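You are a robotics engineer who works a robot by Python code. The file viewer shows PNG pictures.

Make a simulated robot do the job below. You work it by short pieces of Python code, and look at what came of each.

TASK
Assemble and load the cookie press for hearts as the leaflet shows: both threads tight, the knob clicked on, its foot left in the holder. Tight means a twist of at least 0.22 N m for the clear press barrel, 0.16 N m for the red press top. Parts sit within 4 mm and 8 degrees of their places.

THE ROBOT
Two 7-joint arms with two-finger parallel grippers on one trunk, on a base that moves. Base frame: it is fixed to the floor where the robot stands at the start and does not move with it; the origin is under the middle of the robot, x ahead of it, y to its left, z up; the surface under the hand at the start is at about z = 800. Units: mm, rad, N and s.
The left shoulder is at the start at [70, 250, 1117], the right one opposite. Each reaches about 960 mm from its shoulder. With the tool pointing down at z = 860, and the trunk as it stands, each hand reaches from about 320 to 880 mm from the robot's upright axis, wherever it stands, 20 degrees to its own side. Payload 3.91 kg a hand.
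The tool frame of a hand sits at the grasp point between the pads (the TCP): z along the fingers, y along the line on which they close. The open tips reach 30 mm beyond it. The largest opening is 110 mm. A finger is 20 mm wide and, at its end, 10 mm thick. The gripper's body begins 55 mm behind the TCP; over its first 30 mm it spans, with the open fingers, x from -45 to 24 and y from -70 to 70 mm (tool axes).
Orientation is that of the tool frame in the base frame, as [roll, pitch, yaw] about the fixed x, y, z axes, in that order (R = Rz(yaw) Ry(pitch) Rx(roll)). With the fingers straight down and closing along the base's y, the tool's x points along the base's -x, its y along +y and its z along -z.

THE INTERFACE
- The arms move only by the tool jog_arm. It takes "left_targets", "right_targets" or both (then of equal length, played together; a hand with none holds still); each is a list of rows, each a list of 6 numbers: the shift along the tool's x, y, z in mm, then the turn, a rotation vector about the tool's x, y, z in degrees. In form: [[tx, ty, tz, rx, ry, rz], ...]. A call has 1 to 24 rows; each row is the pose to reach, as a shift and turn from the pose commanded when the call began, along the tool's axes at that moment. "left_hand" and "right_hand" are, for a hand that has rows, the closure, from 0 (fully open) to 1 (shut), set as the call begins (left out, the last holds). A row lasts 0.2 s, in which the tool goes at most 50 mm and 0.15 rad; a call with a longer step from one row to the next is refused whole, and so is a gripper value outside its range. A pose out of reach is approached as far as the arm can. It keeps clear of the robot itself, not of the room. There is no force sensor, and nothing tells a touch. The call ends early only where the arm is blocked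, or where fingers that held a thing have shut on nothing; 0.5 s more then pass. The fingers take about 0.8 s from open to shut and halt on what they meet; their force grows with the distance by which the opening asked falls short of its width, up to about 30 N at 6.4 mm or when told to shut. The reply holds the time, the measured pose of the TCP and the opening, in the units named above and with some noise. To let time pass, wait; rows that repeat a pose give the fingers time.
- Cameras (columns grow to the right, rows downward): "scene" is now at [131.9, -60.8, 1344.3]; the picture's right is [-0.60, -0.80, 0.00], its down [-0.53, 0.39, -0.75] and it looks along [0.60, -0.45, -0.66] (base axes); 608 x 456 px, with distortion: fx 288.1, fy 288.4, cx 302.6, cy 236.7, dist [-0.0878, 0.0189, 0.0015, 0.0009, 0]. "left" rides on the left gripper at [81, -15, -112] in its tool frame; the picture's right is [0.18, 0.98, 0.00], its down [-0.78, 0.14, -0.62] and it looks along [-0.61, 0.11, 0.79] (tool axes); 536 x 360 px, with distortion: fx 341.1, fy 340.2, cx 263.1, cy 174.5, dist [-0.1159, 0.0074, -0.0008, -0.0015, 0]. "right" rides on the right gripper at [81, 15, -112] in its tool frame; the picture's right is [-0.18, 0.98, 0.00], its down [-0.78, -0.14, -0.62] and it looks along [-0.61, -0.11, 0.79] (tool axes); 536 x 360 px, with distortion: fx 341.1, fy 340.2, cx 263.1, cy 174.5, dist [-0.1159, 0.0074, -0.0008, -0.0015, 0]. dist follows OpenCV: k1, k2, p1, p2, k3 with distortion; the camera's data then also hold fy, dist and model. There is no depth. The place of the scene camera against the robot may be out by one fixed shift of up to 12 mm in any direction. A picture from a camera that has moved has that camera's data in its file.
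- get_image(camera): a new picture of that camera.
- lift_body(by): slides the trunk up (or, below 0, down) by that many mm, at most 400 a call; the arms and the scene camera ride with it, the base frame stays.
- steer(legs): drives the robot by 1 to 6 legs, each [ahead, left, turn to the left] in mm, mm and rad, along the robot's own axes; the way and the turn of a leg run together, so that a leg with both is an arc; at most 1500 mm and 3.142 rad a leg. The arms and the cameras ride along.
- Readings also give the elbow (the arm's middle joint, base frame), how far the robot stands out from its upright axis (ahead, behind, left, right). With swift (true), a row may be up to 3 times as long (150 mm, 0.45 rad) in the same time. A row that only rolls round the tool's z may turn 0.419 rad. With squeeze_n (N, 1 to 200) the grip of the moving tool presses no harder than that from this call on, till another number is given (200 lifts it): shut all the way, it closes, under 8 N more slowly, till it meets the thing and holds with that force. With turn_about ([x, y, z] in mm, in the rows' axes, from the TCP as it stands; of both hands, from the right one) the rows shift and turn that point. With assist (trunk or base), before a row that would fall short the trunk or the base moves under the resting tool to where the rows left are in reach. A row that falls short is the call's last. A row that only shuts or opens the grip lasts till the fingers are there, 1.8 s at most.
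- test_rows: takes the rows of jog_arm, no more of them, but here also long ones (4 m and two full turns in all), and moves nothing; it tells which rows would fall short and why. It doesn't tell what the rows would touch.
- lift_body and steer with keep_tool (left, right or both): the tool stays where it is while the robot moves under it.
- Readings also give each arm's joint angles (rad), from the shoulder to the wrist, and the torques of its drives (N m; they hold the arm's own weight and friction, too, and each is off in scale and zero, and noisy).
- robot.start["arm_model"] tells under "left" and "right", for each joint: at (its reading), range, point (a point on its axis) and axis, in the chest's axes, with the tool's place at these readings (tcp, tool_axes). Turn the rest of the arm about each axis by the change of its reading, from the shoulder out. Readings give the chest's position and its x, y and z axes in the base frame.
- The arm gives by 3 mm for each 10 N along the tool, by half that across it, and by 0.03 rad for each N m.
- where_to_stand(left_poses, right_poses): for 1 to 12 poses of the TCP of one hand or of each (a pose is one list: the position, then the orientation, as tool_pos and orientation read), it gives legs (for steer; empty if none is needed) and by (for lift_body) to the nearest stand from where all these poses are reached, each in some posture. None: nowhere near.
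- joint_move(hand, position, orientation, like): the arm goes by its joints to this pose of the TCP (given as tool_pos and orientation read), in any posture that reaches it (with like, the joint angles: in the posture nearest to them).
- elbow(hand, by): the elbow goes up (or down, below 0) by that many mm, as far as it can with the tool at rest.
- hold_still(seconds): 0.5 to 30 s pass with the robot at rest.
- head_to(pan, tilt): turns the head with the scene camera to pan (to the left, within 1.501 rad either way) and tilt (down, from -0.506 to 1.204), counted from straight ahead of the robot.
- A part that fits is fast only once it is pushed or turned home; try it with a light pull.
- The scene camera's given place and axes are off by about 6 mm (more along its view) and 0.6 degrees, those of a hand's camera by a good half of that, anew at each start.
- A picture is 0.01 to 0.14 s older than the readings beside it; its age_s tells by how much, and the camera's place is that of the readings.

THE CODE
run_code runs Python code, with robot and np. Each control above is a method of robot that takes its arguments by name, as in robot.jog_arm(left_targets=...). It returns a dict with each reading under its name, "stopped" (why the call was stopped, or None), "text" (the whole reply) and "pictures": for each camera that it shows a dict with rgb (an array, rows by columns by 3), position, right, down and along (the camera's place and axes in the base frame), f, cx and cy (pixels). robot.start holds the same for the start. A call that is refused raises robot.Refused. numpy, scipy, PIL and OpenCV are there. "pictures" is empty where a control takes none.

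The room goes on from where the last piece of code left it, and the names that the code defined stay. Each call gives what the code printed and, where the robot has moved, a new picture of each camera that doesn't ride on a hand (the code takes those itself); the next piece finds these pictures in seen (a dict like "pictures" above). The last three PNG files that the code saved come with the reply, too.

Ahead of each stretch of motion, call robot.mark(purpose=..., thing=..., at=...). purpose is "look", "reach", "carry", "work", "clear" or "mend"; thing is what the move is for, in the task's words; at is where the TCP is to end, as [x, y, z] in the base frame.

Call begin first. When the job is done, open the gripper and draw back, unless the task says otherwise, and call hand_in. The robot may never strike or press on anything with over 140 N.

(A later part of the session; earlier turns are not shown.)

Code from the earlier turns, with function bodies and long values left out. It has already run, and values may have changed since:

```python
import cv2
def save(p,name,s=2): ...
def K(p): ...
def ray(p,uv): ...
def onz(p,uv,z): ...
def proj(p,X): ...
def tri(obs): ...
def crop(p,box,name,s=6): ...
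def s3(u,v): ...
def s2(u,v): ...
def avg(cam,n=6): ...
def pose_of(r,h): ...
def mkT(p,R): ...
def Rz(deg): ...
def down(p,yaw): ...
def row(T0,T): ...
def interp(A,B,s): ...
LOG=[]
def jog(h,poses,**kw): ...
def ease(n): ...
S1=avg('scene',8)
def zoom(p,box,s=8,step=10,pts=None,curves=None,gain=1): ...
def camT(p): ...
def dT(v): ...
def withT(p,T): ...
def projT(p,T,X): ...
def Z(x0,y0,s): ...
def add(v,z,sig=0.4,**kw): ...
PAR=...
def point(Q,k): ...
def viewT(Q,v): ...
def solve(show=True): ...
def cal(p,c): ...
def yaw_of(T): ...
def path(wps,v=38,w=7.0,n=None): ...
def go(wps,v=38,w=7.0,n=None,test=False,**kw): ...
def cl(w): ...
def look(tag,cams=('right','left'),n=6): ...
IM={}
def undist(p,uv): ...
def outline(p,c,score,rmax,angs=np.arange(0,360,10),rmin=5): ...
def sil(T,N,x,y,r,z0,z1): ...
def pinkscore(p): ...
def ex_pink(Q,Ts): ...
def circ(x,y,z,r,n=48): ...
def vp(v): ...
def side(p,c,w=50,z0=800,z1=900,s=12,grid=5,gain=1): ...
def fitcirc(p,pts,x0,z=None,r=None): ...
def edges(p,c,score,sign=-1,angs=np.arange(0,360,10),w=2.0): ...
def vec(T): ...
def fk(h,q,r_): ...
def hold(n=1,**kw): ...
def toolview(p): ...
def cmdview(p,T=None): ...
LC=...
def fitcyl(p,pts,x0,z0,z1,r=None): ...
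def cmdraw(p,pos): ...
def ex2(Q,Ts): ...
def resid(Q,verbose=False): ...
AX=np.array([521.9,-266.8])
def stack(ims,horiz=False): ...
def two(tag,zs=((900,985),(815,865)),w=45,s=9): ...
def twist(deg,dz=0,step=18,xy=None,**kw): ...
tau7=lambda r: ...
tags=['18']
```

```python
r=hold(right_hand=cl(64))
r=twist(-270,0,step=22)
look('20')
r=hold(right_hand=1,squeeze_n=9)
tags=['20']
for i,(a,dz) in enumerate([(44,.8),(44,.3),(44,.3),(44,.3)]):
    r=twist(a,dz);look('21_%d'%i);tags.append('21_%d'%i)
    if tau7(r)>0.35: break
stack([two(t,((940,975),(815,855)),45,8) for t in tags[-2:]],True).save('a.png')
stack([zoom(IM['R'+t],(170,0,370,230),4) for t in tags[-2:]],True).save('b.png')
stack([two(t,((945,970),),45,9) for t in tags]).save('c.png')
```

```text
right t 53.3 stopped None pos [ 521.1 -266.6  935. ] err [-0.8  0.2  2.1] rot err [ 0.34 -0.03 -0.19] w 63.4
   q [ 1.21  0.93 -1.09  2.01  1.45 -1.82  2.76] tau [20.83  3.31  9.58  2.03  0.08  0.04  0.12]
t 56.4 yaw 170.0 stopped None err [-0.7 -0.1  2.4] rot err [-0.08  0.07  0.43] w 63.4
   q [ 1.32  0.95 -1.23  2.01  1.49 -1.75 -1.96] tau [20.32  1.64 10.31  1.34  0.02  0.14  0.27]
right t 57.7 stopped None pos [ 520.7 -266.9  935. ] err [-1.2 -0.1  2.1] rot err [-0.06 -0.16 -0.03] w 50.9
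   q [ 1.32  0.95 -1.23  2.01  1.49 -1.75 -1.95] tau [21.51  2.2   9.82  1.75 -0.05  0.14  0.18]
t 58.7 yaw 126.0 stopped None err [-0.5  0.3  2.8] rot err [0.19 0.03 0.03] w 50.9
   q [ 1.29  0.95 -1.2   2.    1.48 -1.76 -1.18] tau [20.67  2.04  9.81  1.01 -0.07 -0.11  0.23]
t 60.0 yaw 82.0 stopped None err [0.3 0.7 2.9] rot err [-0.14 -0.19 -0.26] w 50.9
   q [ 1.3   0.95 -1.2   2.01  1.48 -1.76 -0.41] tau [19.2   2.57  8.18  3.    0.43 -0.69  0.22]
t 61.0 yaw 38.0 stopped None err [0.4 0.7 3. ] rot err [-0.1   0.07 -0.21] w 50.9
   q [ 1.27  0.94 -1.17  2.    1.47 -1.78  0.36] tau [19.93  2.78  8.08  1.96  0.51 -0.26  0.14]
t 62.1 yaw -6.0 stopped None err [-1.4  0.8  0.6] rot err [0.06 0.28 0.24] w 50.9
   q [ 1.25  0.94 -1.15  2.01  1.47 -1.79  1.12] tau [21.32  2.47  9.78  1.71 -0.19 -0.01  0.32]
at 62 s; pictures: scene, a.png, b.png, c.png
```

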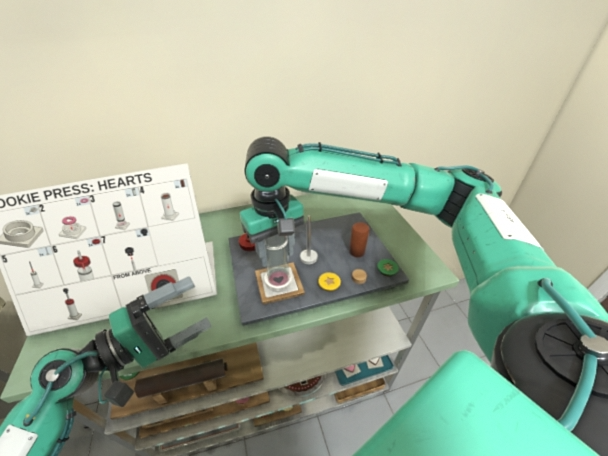

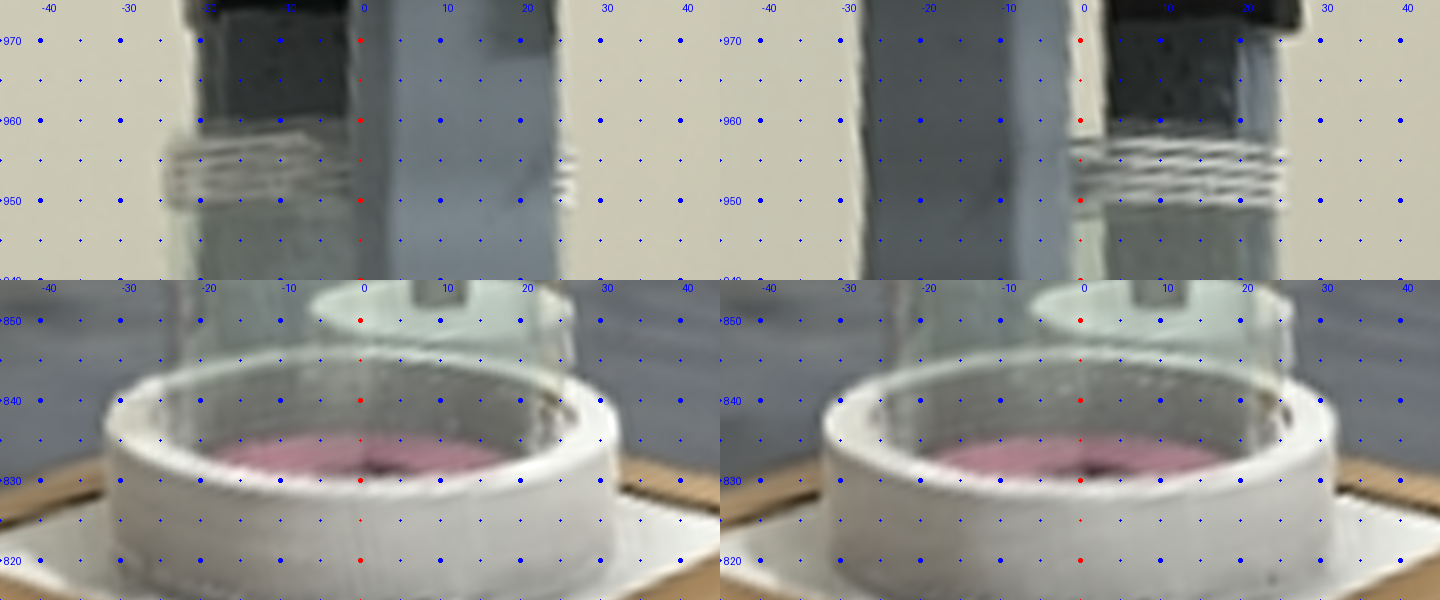

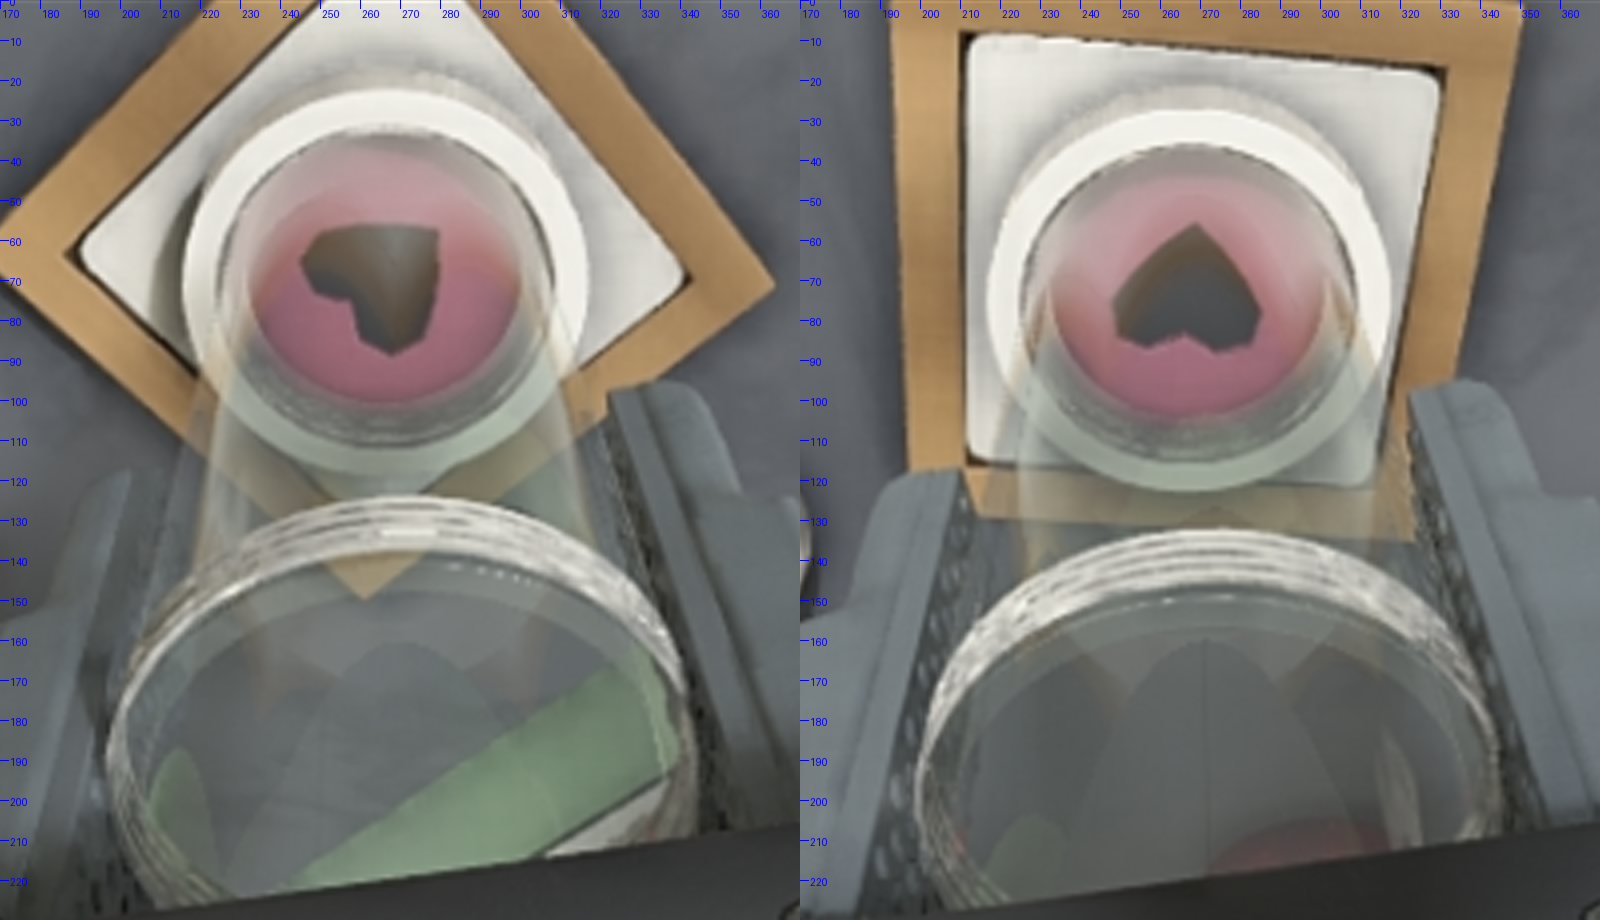

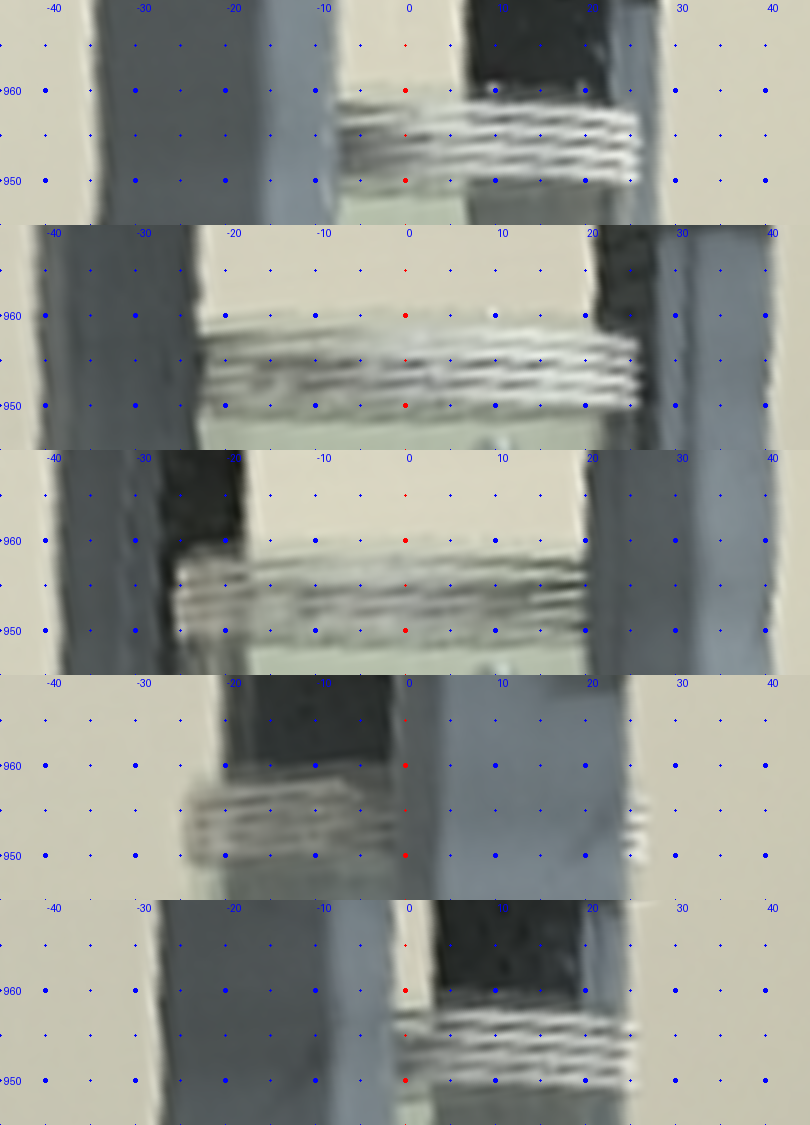

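```python
free=[l['right_joint torques'][6] for l in LOG if l['right_width']>55];T70=np.mean(free);print('zero',T70,np.std(free),len(free))
r=twist(12,0,step=4,right_hand=1,squeeze_n=18)
look('22')
stack([two(t,((940,975),(815,855)),45,8) for t in ('21_3','22')],True).save('a.png')
stack([zoom(IM['R'+t],(170,0,370,230),4) for t in ('21_3','22')],True).save('b.png')
```

```text
zero 0.20833333333333334 0.05955856128401879 12
t 62.9 yaw -18.0 stopped None err [0.5 0.9 2. ] rot err [-0.05  0.14  0.66] w 50.8
   q [ 1.24  0.94 -1.14  2.01  1.46 -1.8   1.32] tau [20.69  2.22  9.79  1.82  0.15  0.04  0.62]
at 63 s; pictures: scene, a.png, b.png
```

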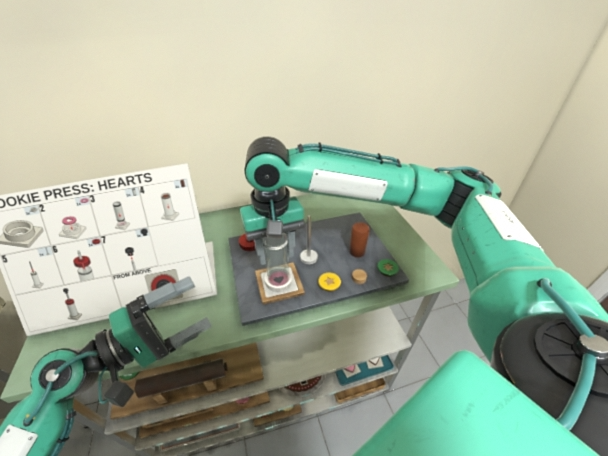

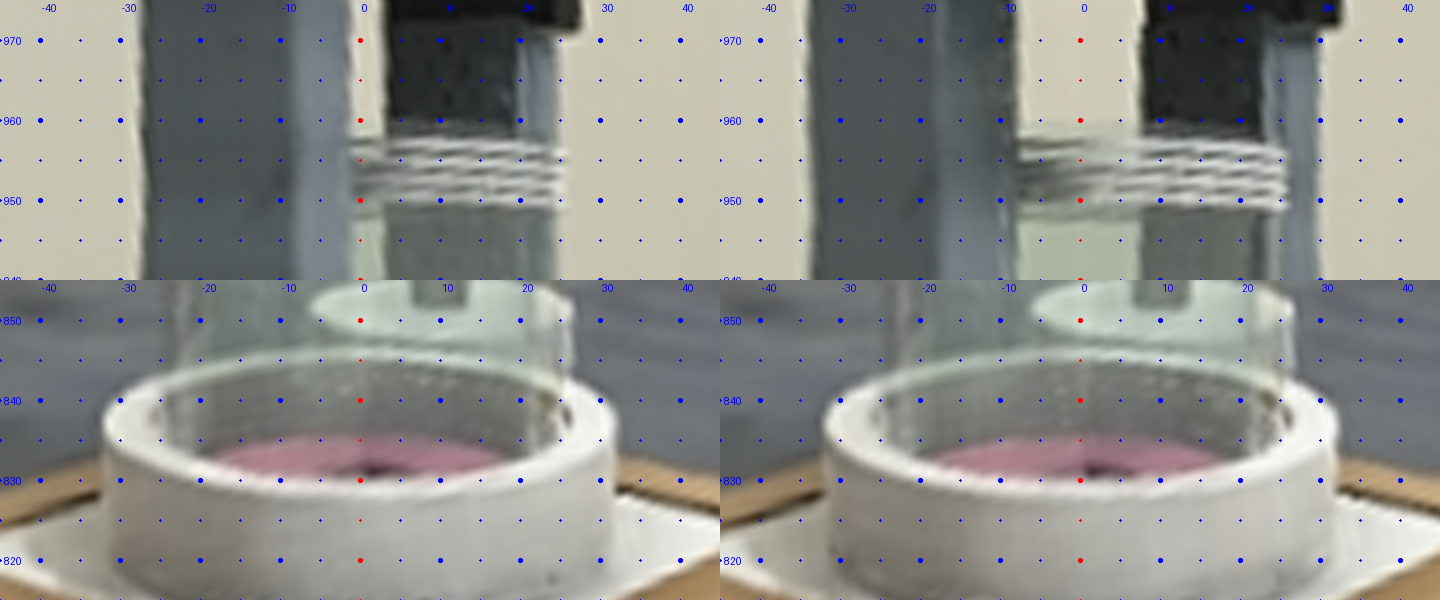

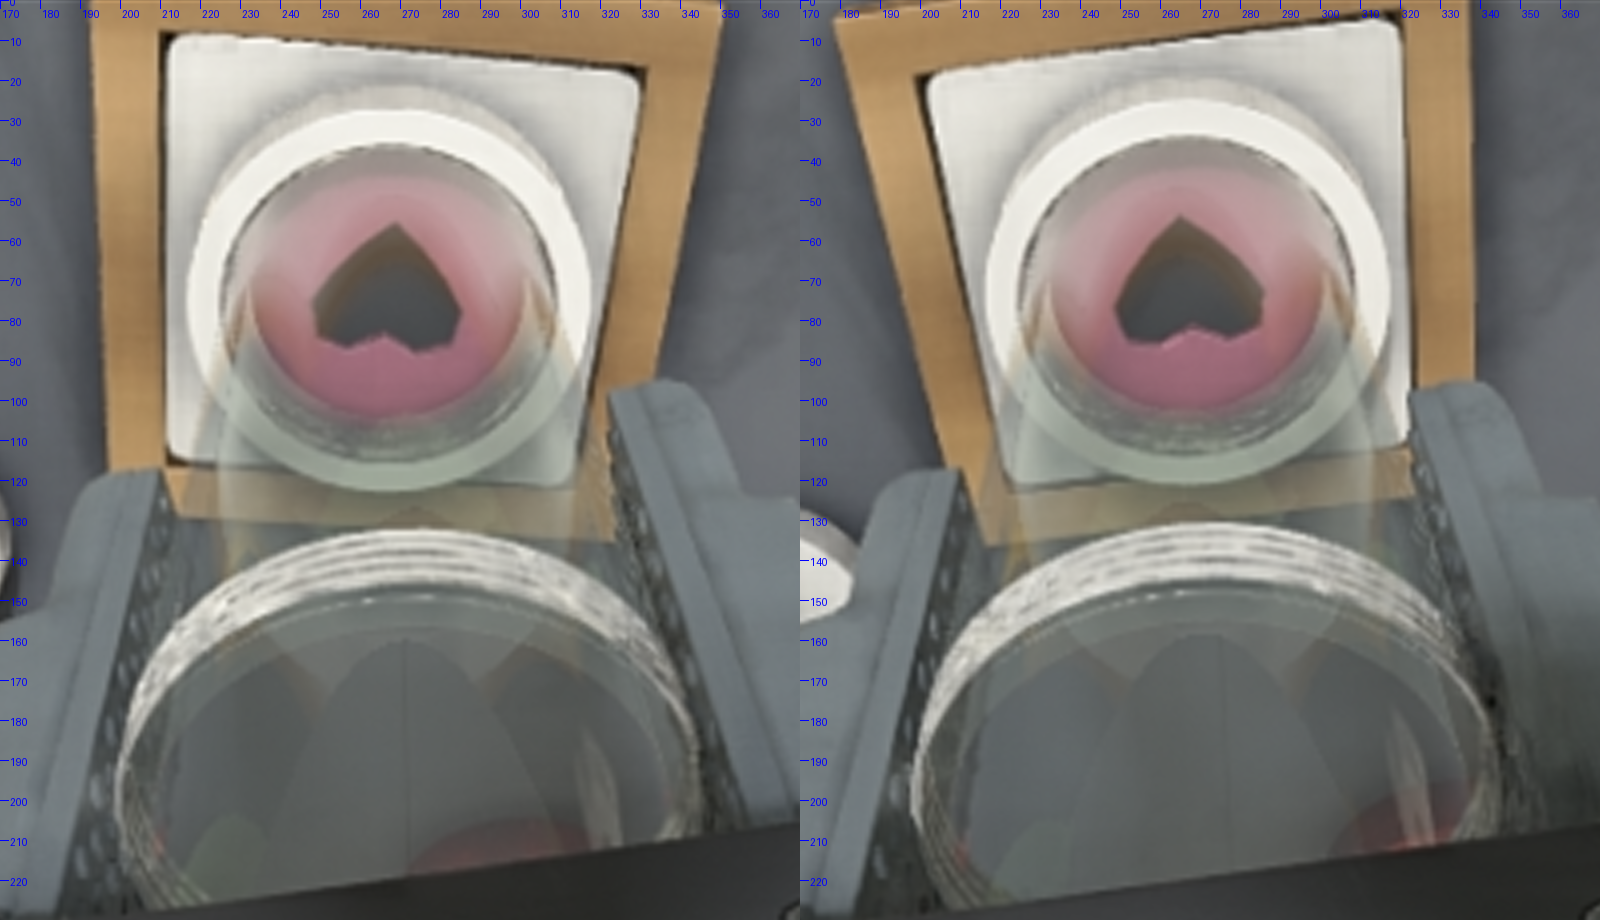

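```python
r=robot.hold_still(seconds=0.5);print('tau7',tau7(r)-T70, yaw_of(pose_of(r,'right')))
if tau7(r)-T70>0.27:
    robot.mark(purpose='clear',thing='clear press barrel',at=[AX[0],AX[1],1000])
    r=hold(right_hand=cl(66))
    look('23')
    robot.mark(purpose='reach',thing='dough',at=[486.4,-484.2,915])
    r=go([(AX[0],AX[1]-.5,992,-15),(503,-360,1018,0),(488,-465,990,15),(486.4,-484.2,945,20)],v=34)
    look('24',('right','left','scene'))
    p=cmdview(IM['R24'])
    zoom(p,(170,0,370,200),6,pts=np.vstack([proj(p,circ(486.4,-484.2,898,20.1)),proj(p,circ(486.4,-484.2,815,20.1))]),gain=1.2).save('a.png')
    side(LC(IM['L24']),PAR['hold'],60,800,980,7).save('b.png')
```

```text
tau7 0.4116666666666666 -17.337281962359288
right t 63.9 stopped None pos [ 522.6 -266.   933.2] err [0.7 0.8 2. ] rot err [0.09 0.15 0.2 ] w 65.7
   q [ 1.24  0.94 -1.14  2.    1.46 -1.8   1.33] tau [20.61  2.47  9.86  1.96  0.09  0.09  0.28]
right t 66.5 stopped None pos [ 486.1 -483.7  946. ] err [-0.3  0.5  1. ] rot err [-0.03 -0.01 -0.03] w 65.7
   q [ 1.29  1.41 -1.21  1.92  1.56 -1.67  0.15] tau [14.7   4.47 10.24  1.39 -0.07 -0.05  0.19]
right dir [-0.95 -0.33]
at 67 s; pictures: scene, a.png, b.png
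```

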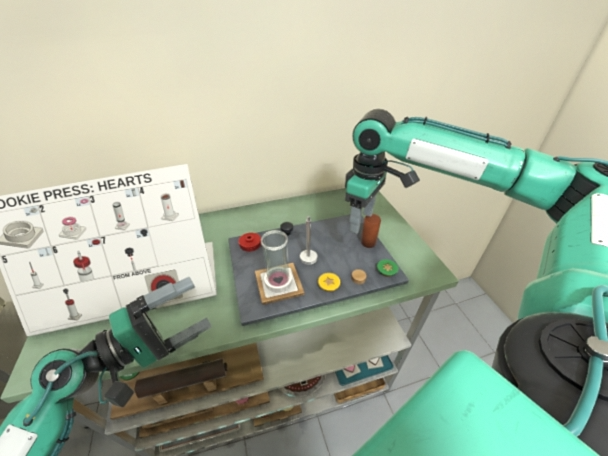

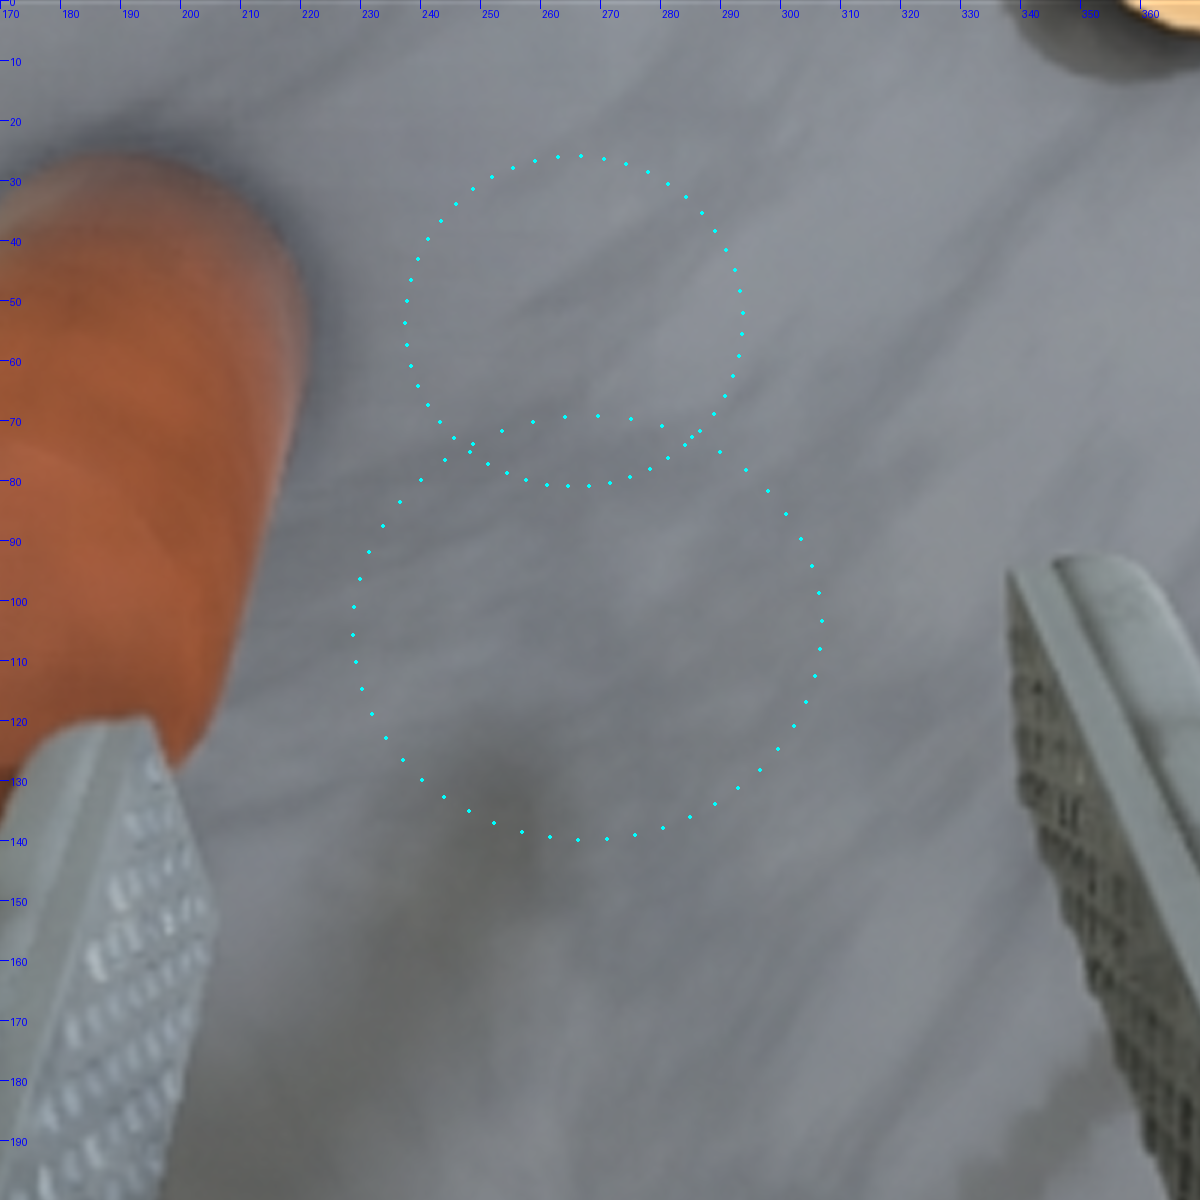

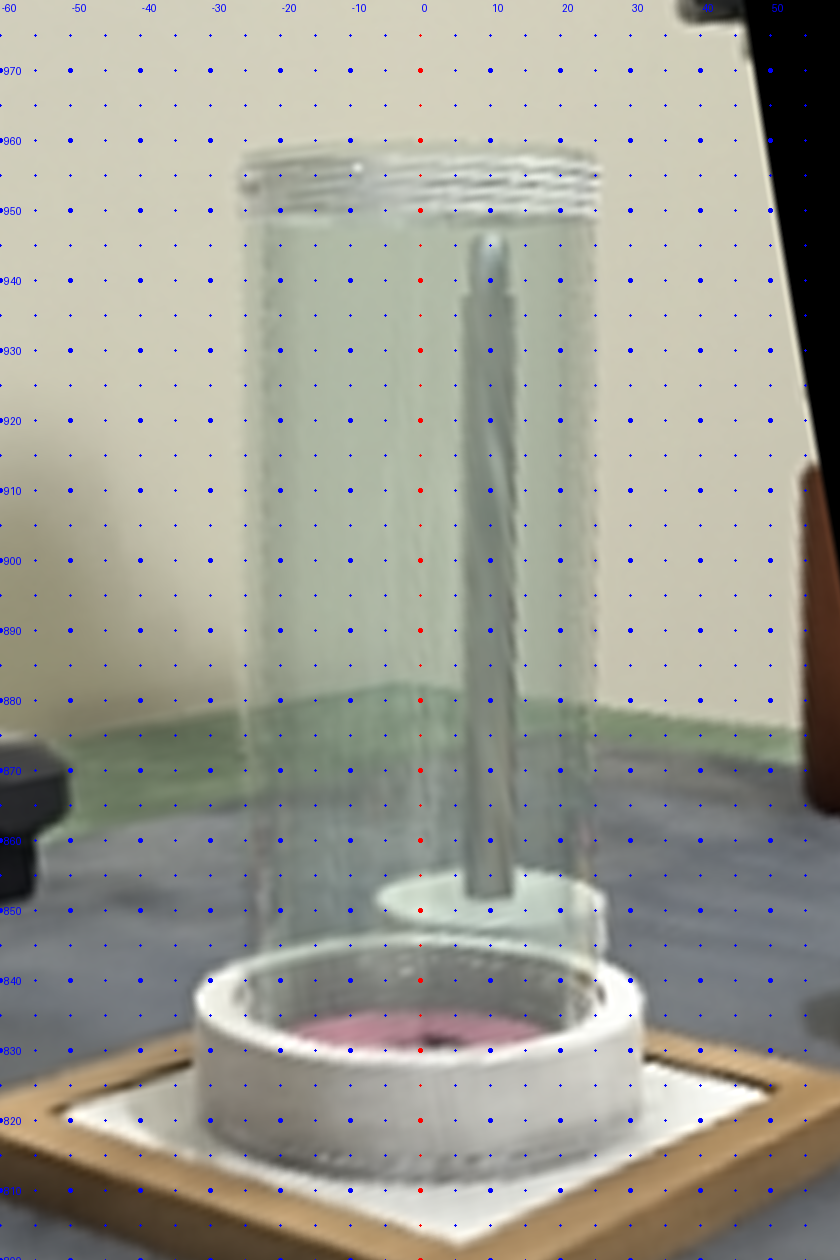

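```python
look('25',('right','left','scene'))
p=cmdview(IM['R25'])
print(onz(p,(190,54),815))
c0=onz(p,(190,54),815)
sc=p['rgb'][...,0]-p['rgb'][...,2]
m=(sc>22).astype(np.uint8);m[:,240:]=0
cs,_=cv2.findContours(m,cv2.RETR_EXTERNAL,cv2.CHAIN_APPROX_NONE);cn=max(cs,key=len)[:,0].astype(float)
cn=cn[(cn[:,1]<117)|(cn[:,0]<160)][::3]
x,er=fitcyl(p,cn,[c0[0],c0[1],20],815,898);print(x,er)
zoom(p,(90,0,390,200),5,pts=np.vstack([proj(p,circ(x[0],x[1],898,x[2])),proj(p,circ(x[0],x[1],815,x[2]))]),gain=1.2).save('a.png')
stack([zoom(S1,(220,180,420,330),4),zoom(IM['S25'],(220,180,420,330),4)],True).save('b.png')
print(np.abs(IM['R25']['rgb']-IM['R24']['rgb']).max())
```

```text
[ 494.32 -537.77  815.  ]
[1014.19  -34.05  727.37] 17.726903194665976
12.5
at 67 s; pictures: a.png, b.png
```

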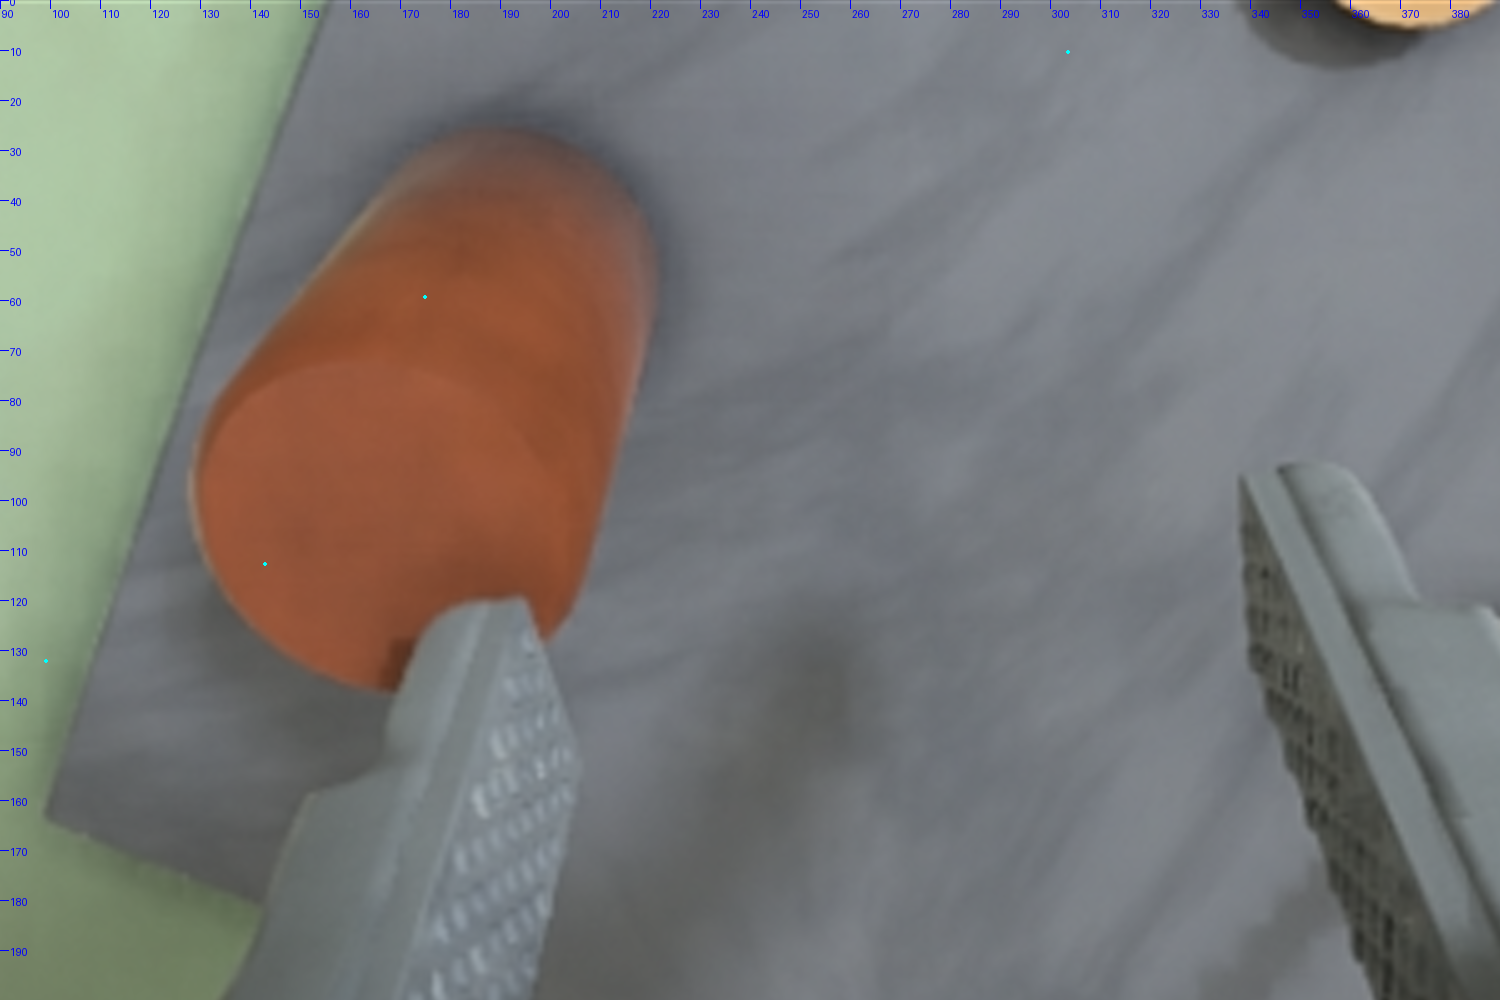

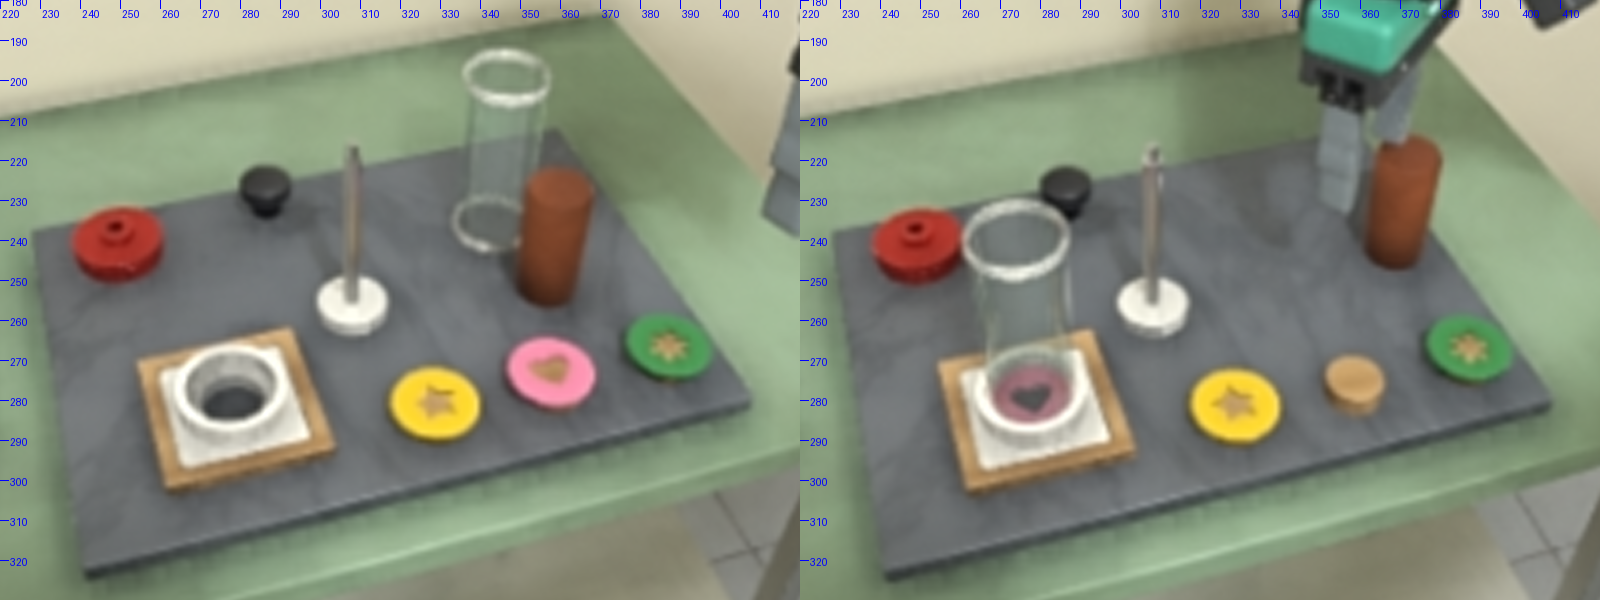

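```python
def redmask_pts(p,thr=14,box=(90,0,390,200)):
    sc=p['rgb'][...,0]-p['rgb'][...,1];s=4
    big=cv2.resize(sc,None,fx=s,fy=s,interpolation=cv2.INTER_CUBIC)
    m=np.zeros(big.shape,np.uint8);x0,y0,x1,y1=[b*s for b in box];m[y0:y1,x0:x1]=big[y0:y1,x0:x1]>thr
    cs,_=cv2.findContours(m,cv2.RETR_EXTERNAL,cv2.CHAIN_APPROX_NONE);return (max(cs,key=cv2.contourArea)[:,0][::10]+.5)/s-.5
cn=redmask_pts(p,20)
cn=cn[((cn[:,1]<117)|(cn[:,0]<160))&(cn[:,1]>65)]
x,er=fitcyl(p,cn,[c0[0],c0[1],20],815,897.5);print(x,er)
zoom(p,(90,0,290,160),6,pts=np.vstack([proj(p,circ(x[0],x[1],897.5,x[2])),proj(p,circ(x[0],x[1],816,x[2]))]),gain=1.2).save('a.png')
```

```text
[ 493.75 -535.42   20.59] 0.3063187247365797
at 67 s; pictures: a.png
```

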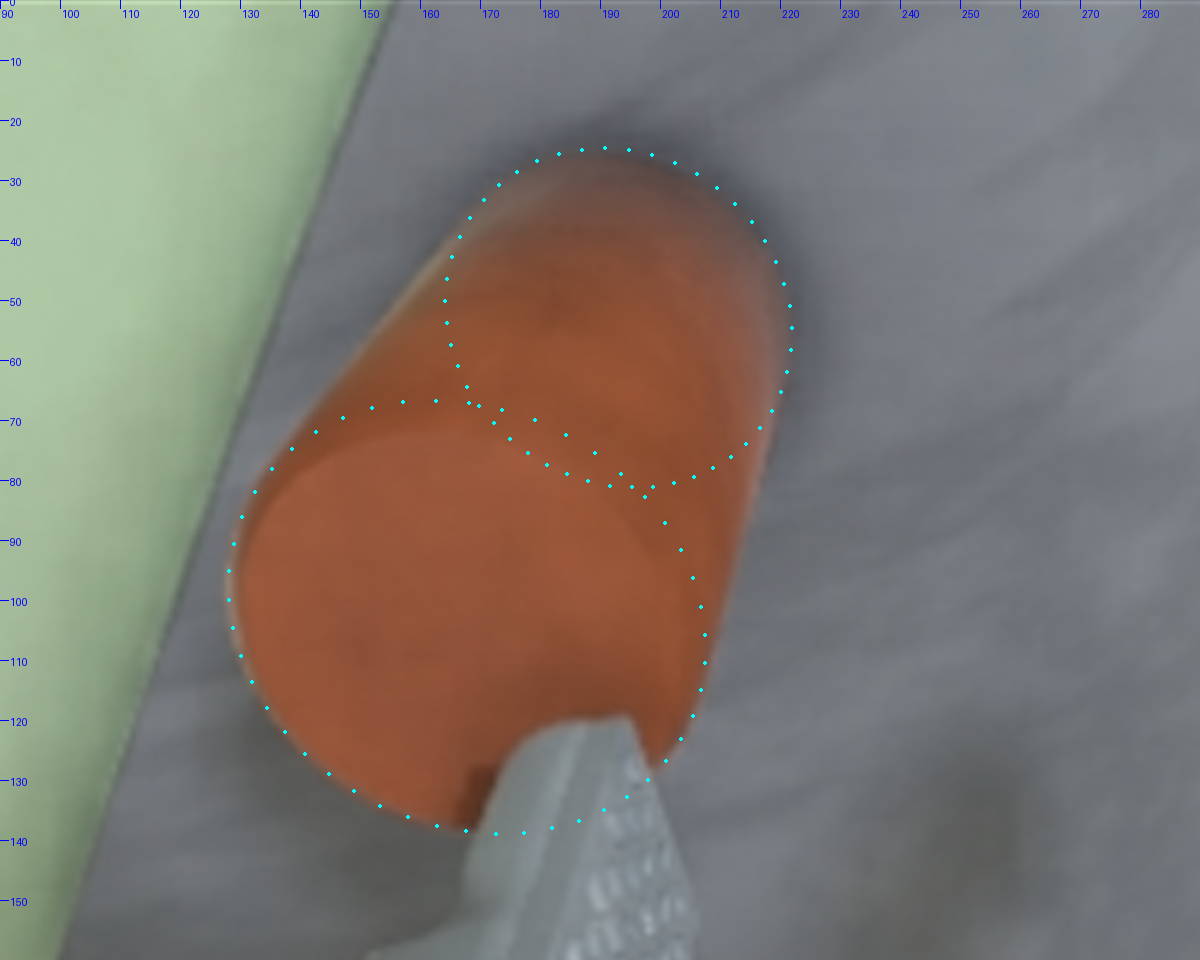

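```python
robot.mark(purpose='reach',thing='dough',at=[493.7,-535.4,914])
r=go([(492,-524,944,20),(493.7,-535.4,936,20)],v=18)
look('26',('right',),3);p=cmdview(IM['R26'])
cn=redmask_pts(p,20,(205,0,335,200));cn=cn[cn[:,1]>65]
x,er=fitcyl(p,cn,[493.7,-535.4,20],815,897.5);print(x,er)
if np.hypot(x[0]-493.7,x[1]+535.4)<3 and er<1:
    r=go([(x[0],x[1],913,20)],v=10)
    r=hold(right_hand=1,squeeze_n=10)
    look('27',('right',),3);p=cmdview(IM['R27'])
zoom(p,(170,0,370,200),6,pts=np.vstack([proj(p,circ(x[0],x[1],897.5,x[2])),proj(p,circ(x[0],x[1],816,x[2]))]),gain=1.2).save('a.png')
```

```text
right t 68.0 stopped None pos [ 493.4 -535.6  937.6] err [-0.3 -0.2  1.6] rot err [-0.03 -0.01 -0.03] w 65.7
   q [ 1.26  1.45 -1.2   1.81  1.55 -1.64  0.01] tau [14.16  5.49 10.56  1.67 -0.04  0.06  0.24]
[ 493.87 -535.06   20.34] 0.5743756470251301
right t 68.9 stopped None pos [ 493.8 -535.   915.8] err [-0.07  0.06  2.8 ] rot err [-0.03 -0.01 -0.03] w 65.7
   q [ 1.23  1.45 -1.22  1.81  1.53 -1.59  0.01] tau [14.35  5.91 10.68  0.72  0.03  0.05  0.18]
right t 71.5 stopped None pos [ 494.1 -534.8  916. ] err [0.23 0.26 3.  ] rot err [ 0.01 -0.12 -0.03] w 41.5
   q [ 1.22  1.45 -1.22  1.81  1.53 -1.58  0.01] tau [14.96  6.94 10.62  1.62  0.06  0.12  0.2 ]
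at 72 s; pictures: scene, a.png
```

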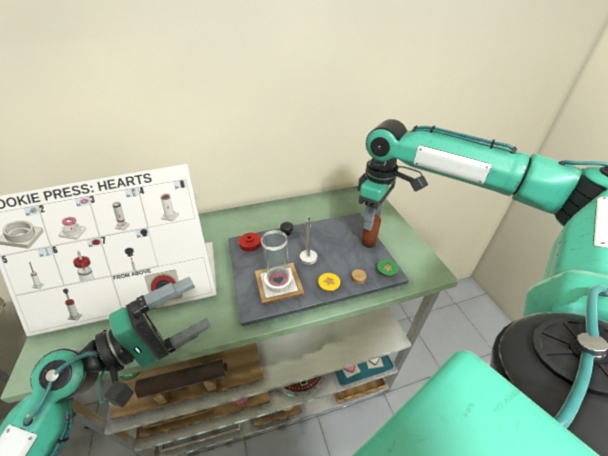

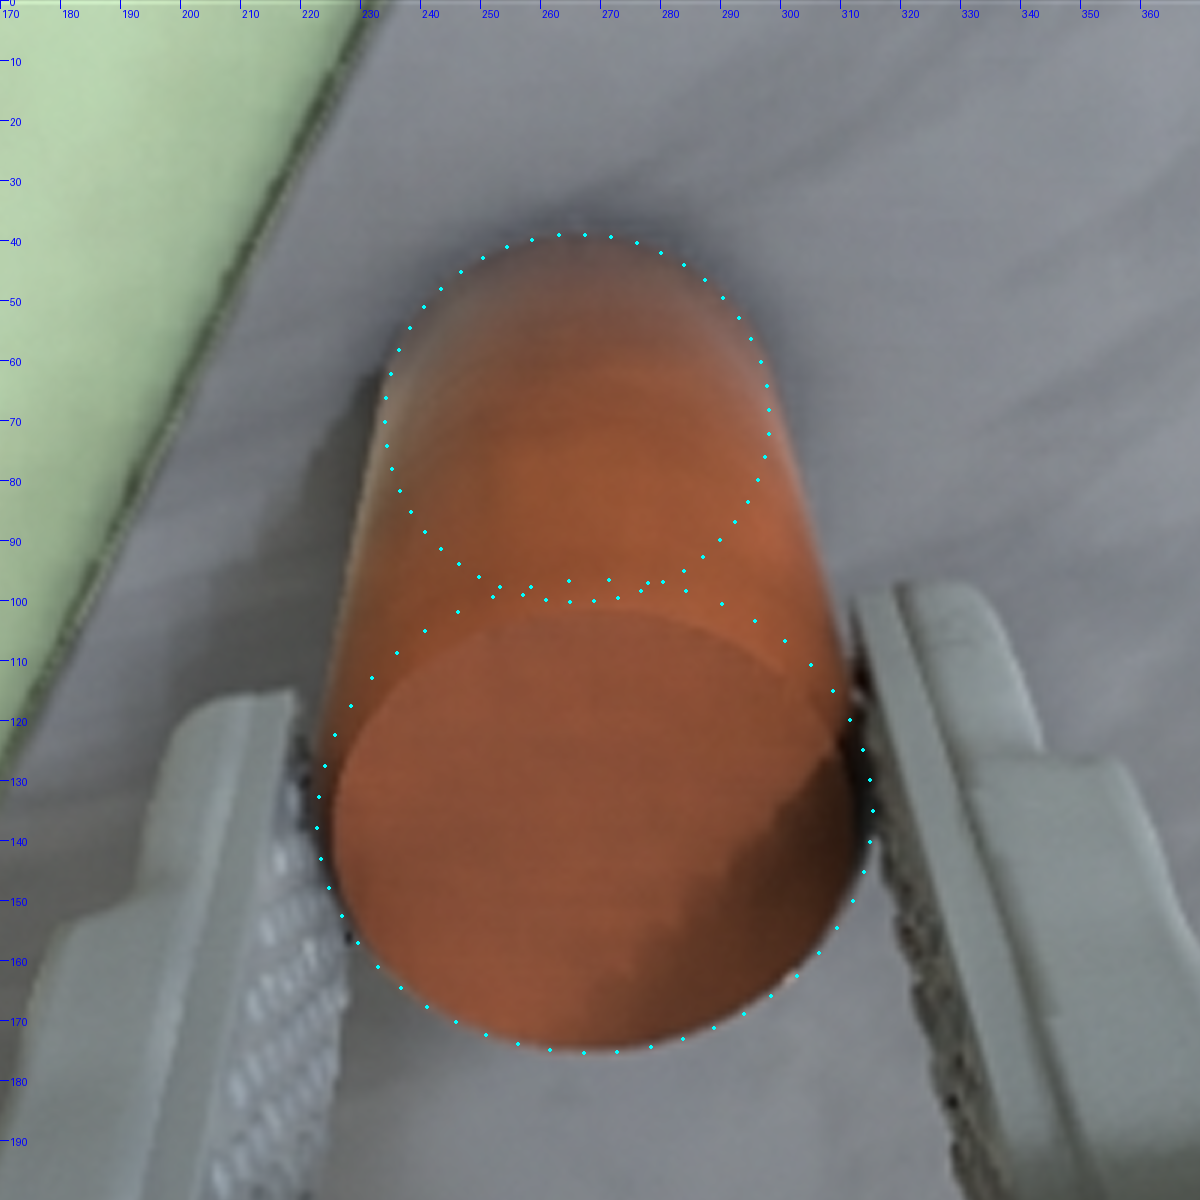

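```python
robot.mark(purpose='carry',thing='dough',at=[522.4,-266.6,991])
r=go([(494,-528,965,20),(499,-450,1050,20),(512,-340,1084,20),(522.4,-266.6,1069,20)],v=29)
look('28');p=cmdview(IM['R28'])
zoom(p,(200,0,340,180),7,pts=np.vstack([proj(p,circ(522.4,-266.6,958.5,22.5)),proj(p,circ(522.4,-266.6,958.5,25.3))]),gain=1.0).save('a.png')
side(LC(IM['L28']),PAR['hold'],50,930,1070,9).save('b.png')
```

```text
right t 75.3 stopped None pos [ 521.1 -266.3 1071.5] err [-1.3  0.3  2.5] rot err [ 0.01 -0.12 -0.03] w 41.5
   q [ 1.74  0.94 -1.38  1.93  1.78 -1.84  0.68] tau [21.57 -2.64 10.28 -0.76  0.    0.05  0.15]
right dir [-0.95 -0.33]
at 75 s; pictures: scene, a.png, b.png
```

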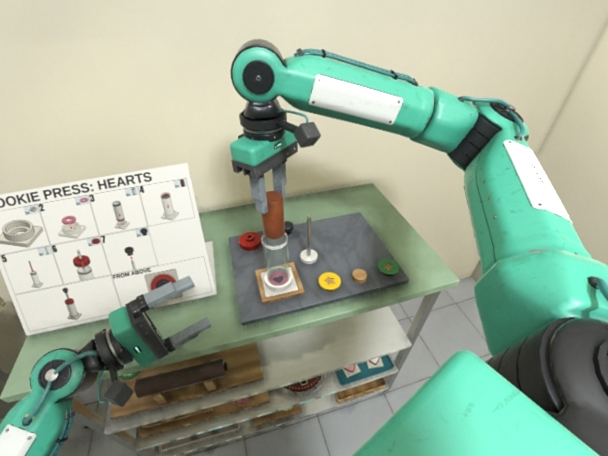

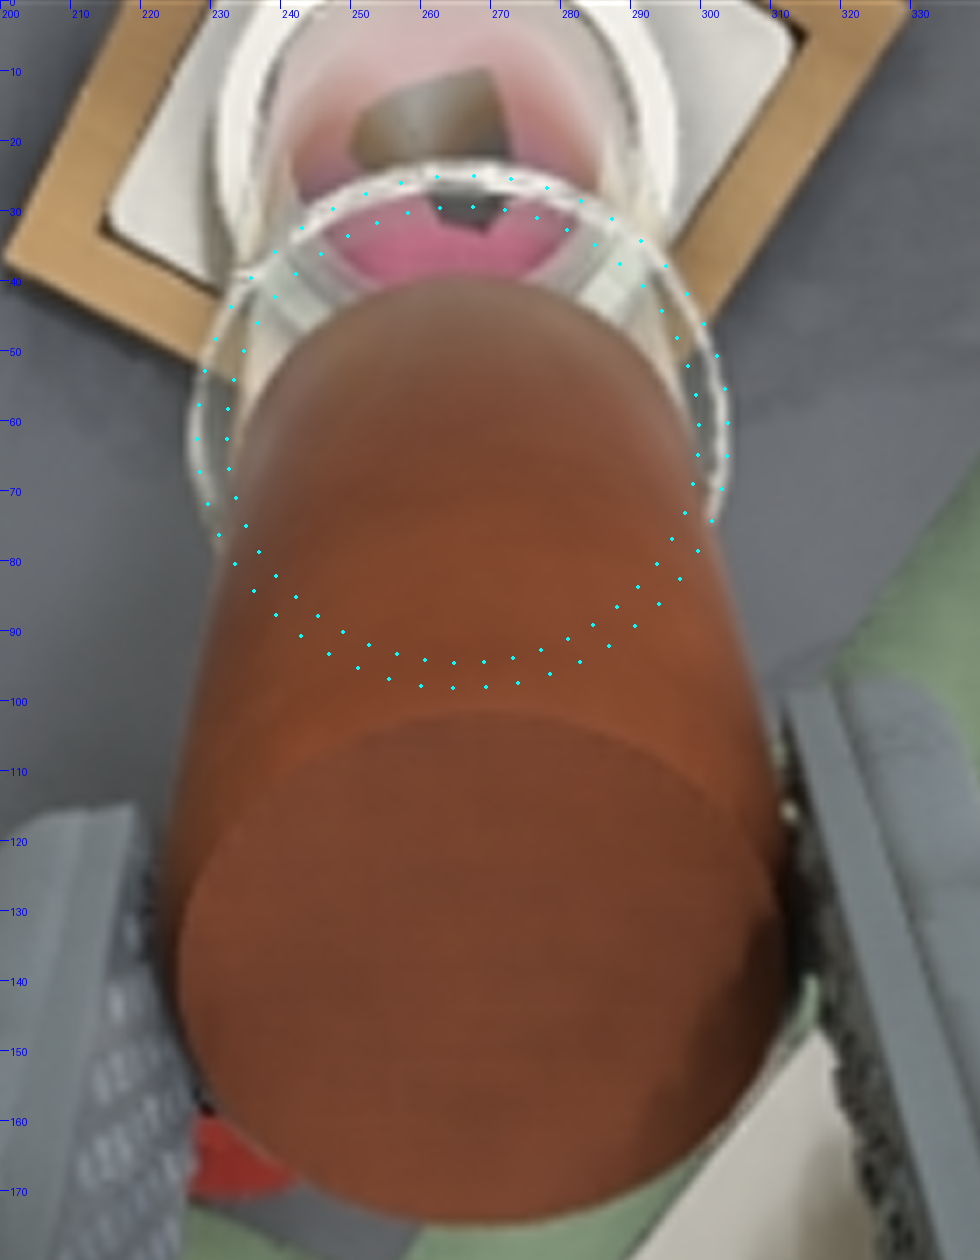

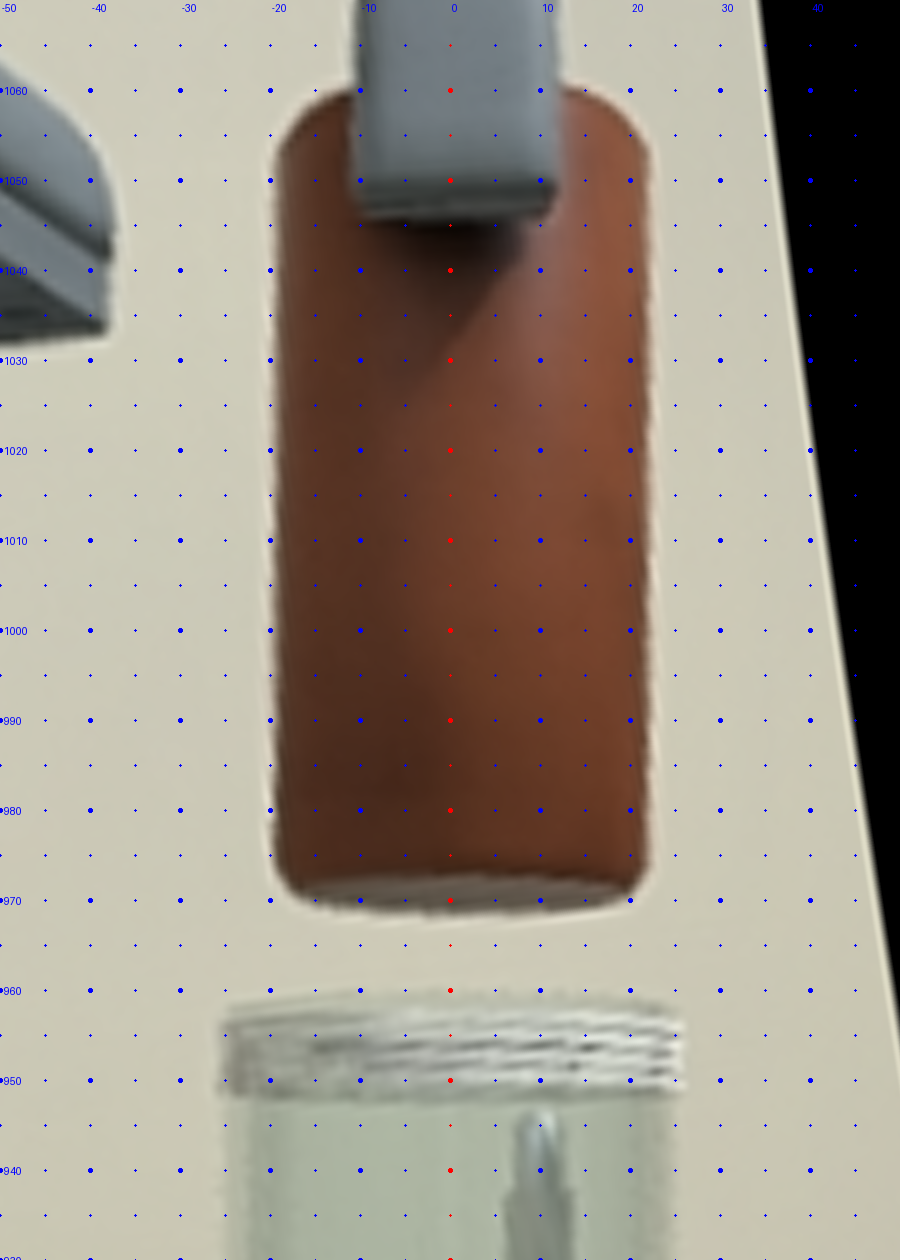

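```python
r=go([(523.4,-266.5,1058,20),(523.2,-266.5,1035,20),(522.9,-266.5,990.5,20)],v=11)
look('29');p=cmdview(IM['R29'])
zoom(p,(180,0,360,200),5).save('a.png')
side(LC(IM['L29']),PAR['hold'],50,815,1000,7).save('b.png')
```

```text
right t 77.2 stopped None pos [ 522.3 -266.8  992.4] err [-0.6 -0.3  1.9] rot err [ 0.01 -0.12 -0.03] w 41.5
   q [ 1.6   0.97 -1.42  1.99  1.66 -1.72  0.68] tau [22.5  -1.11 10.84  0.54 -0.04 -0.06  0.15]
right dir [-0.95 -0.33]
at 77 s; pictures: scene, a.png, b.png
```

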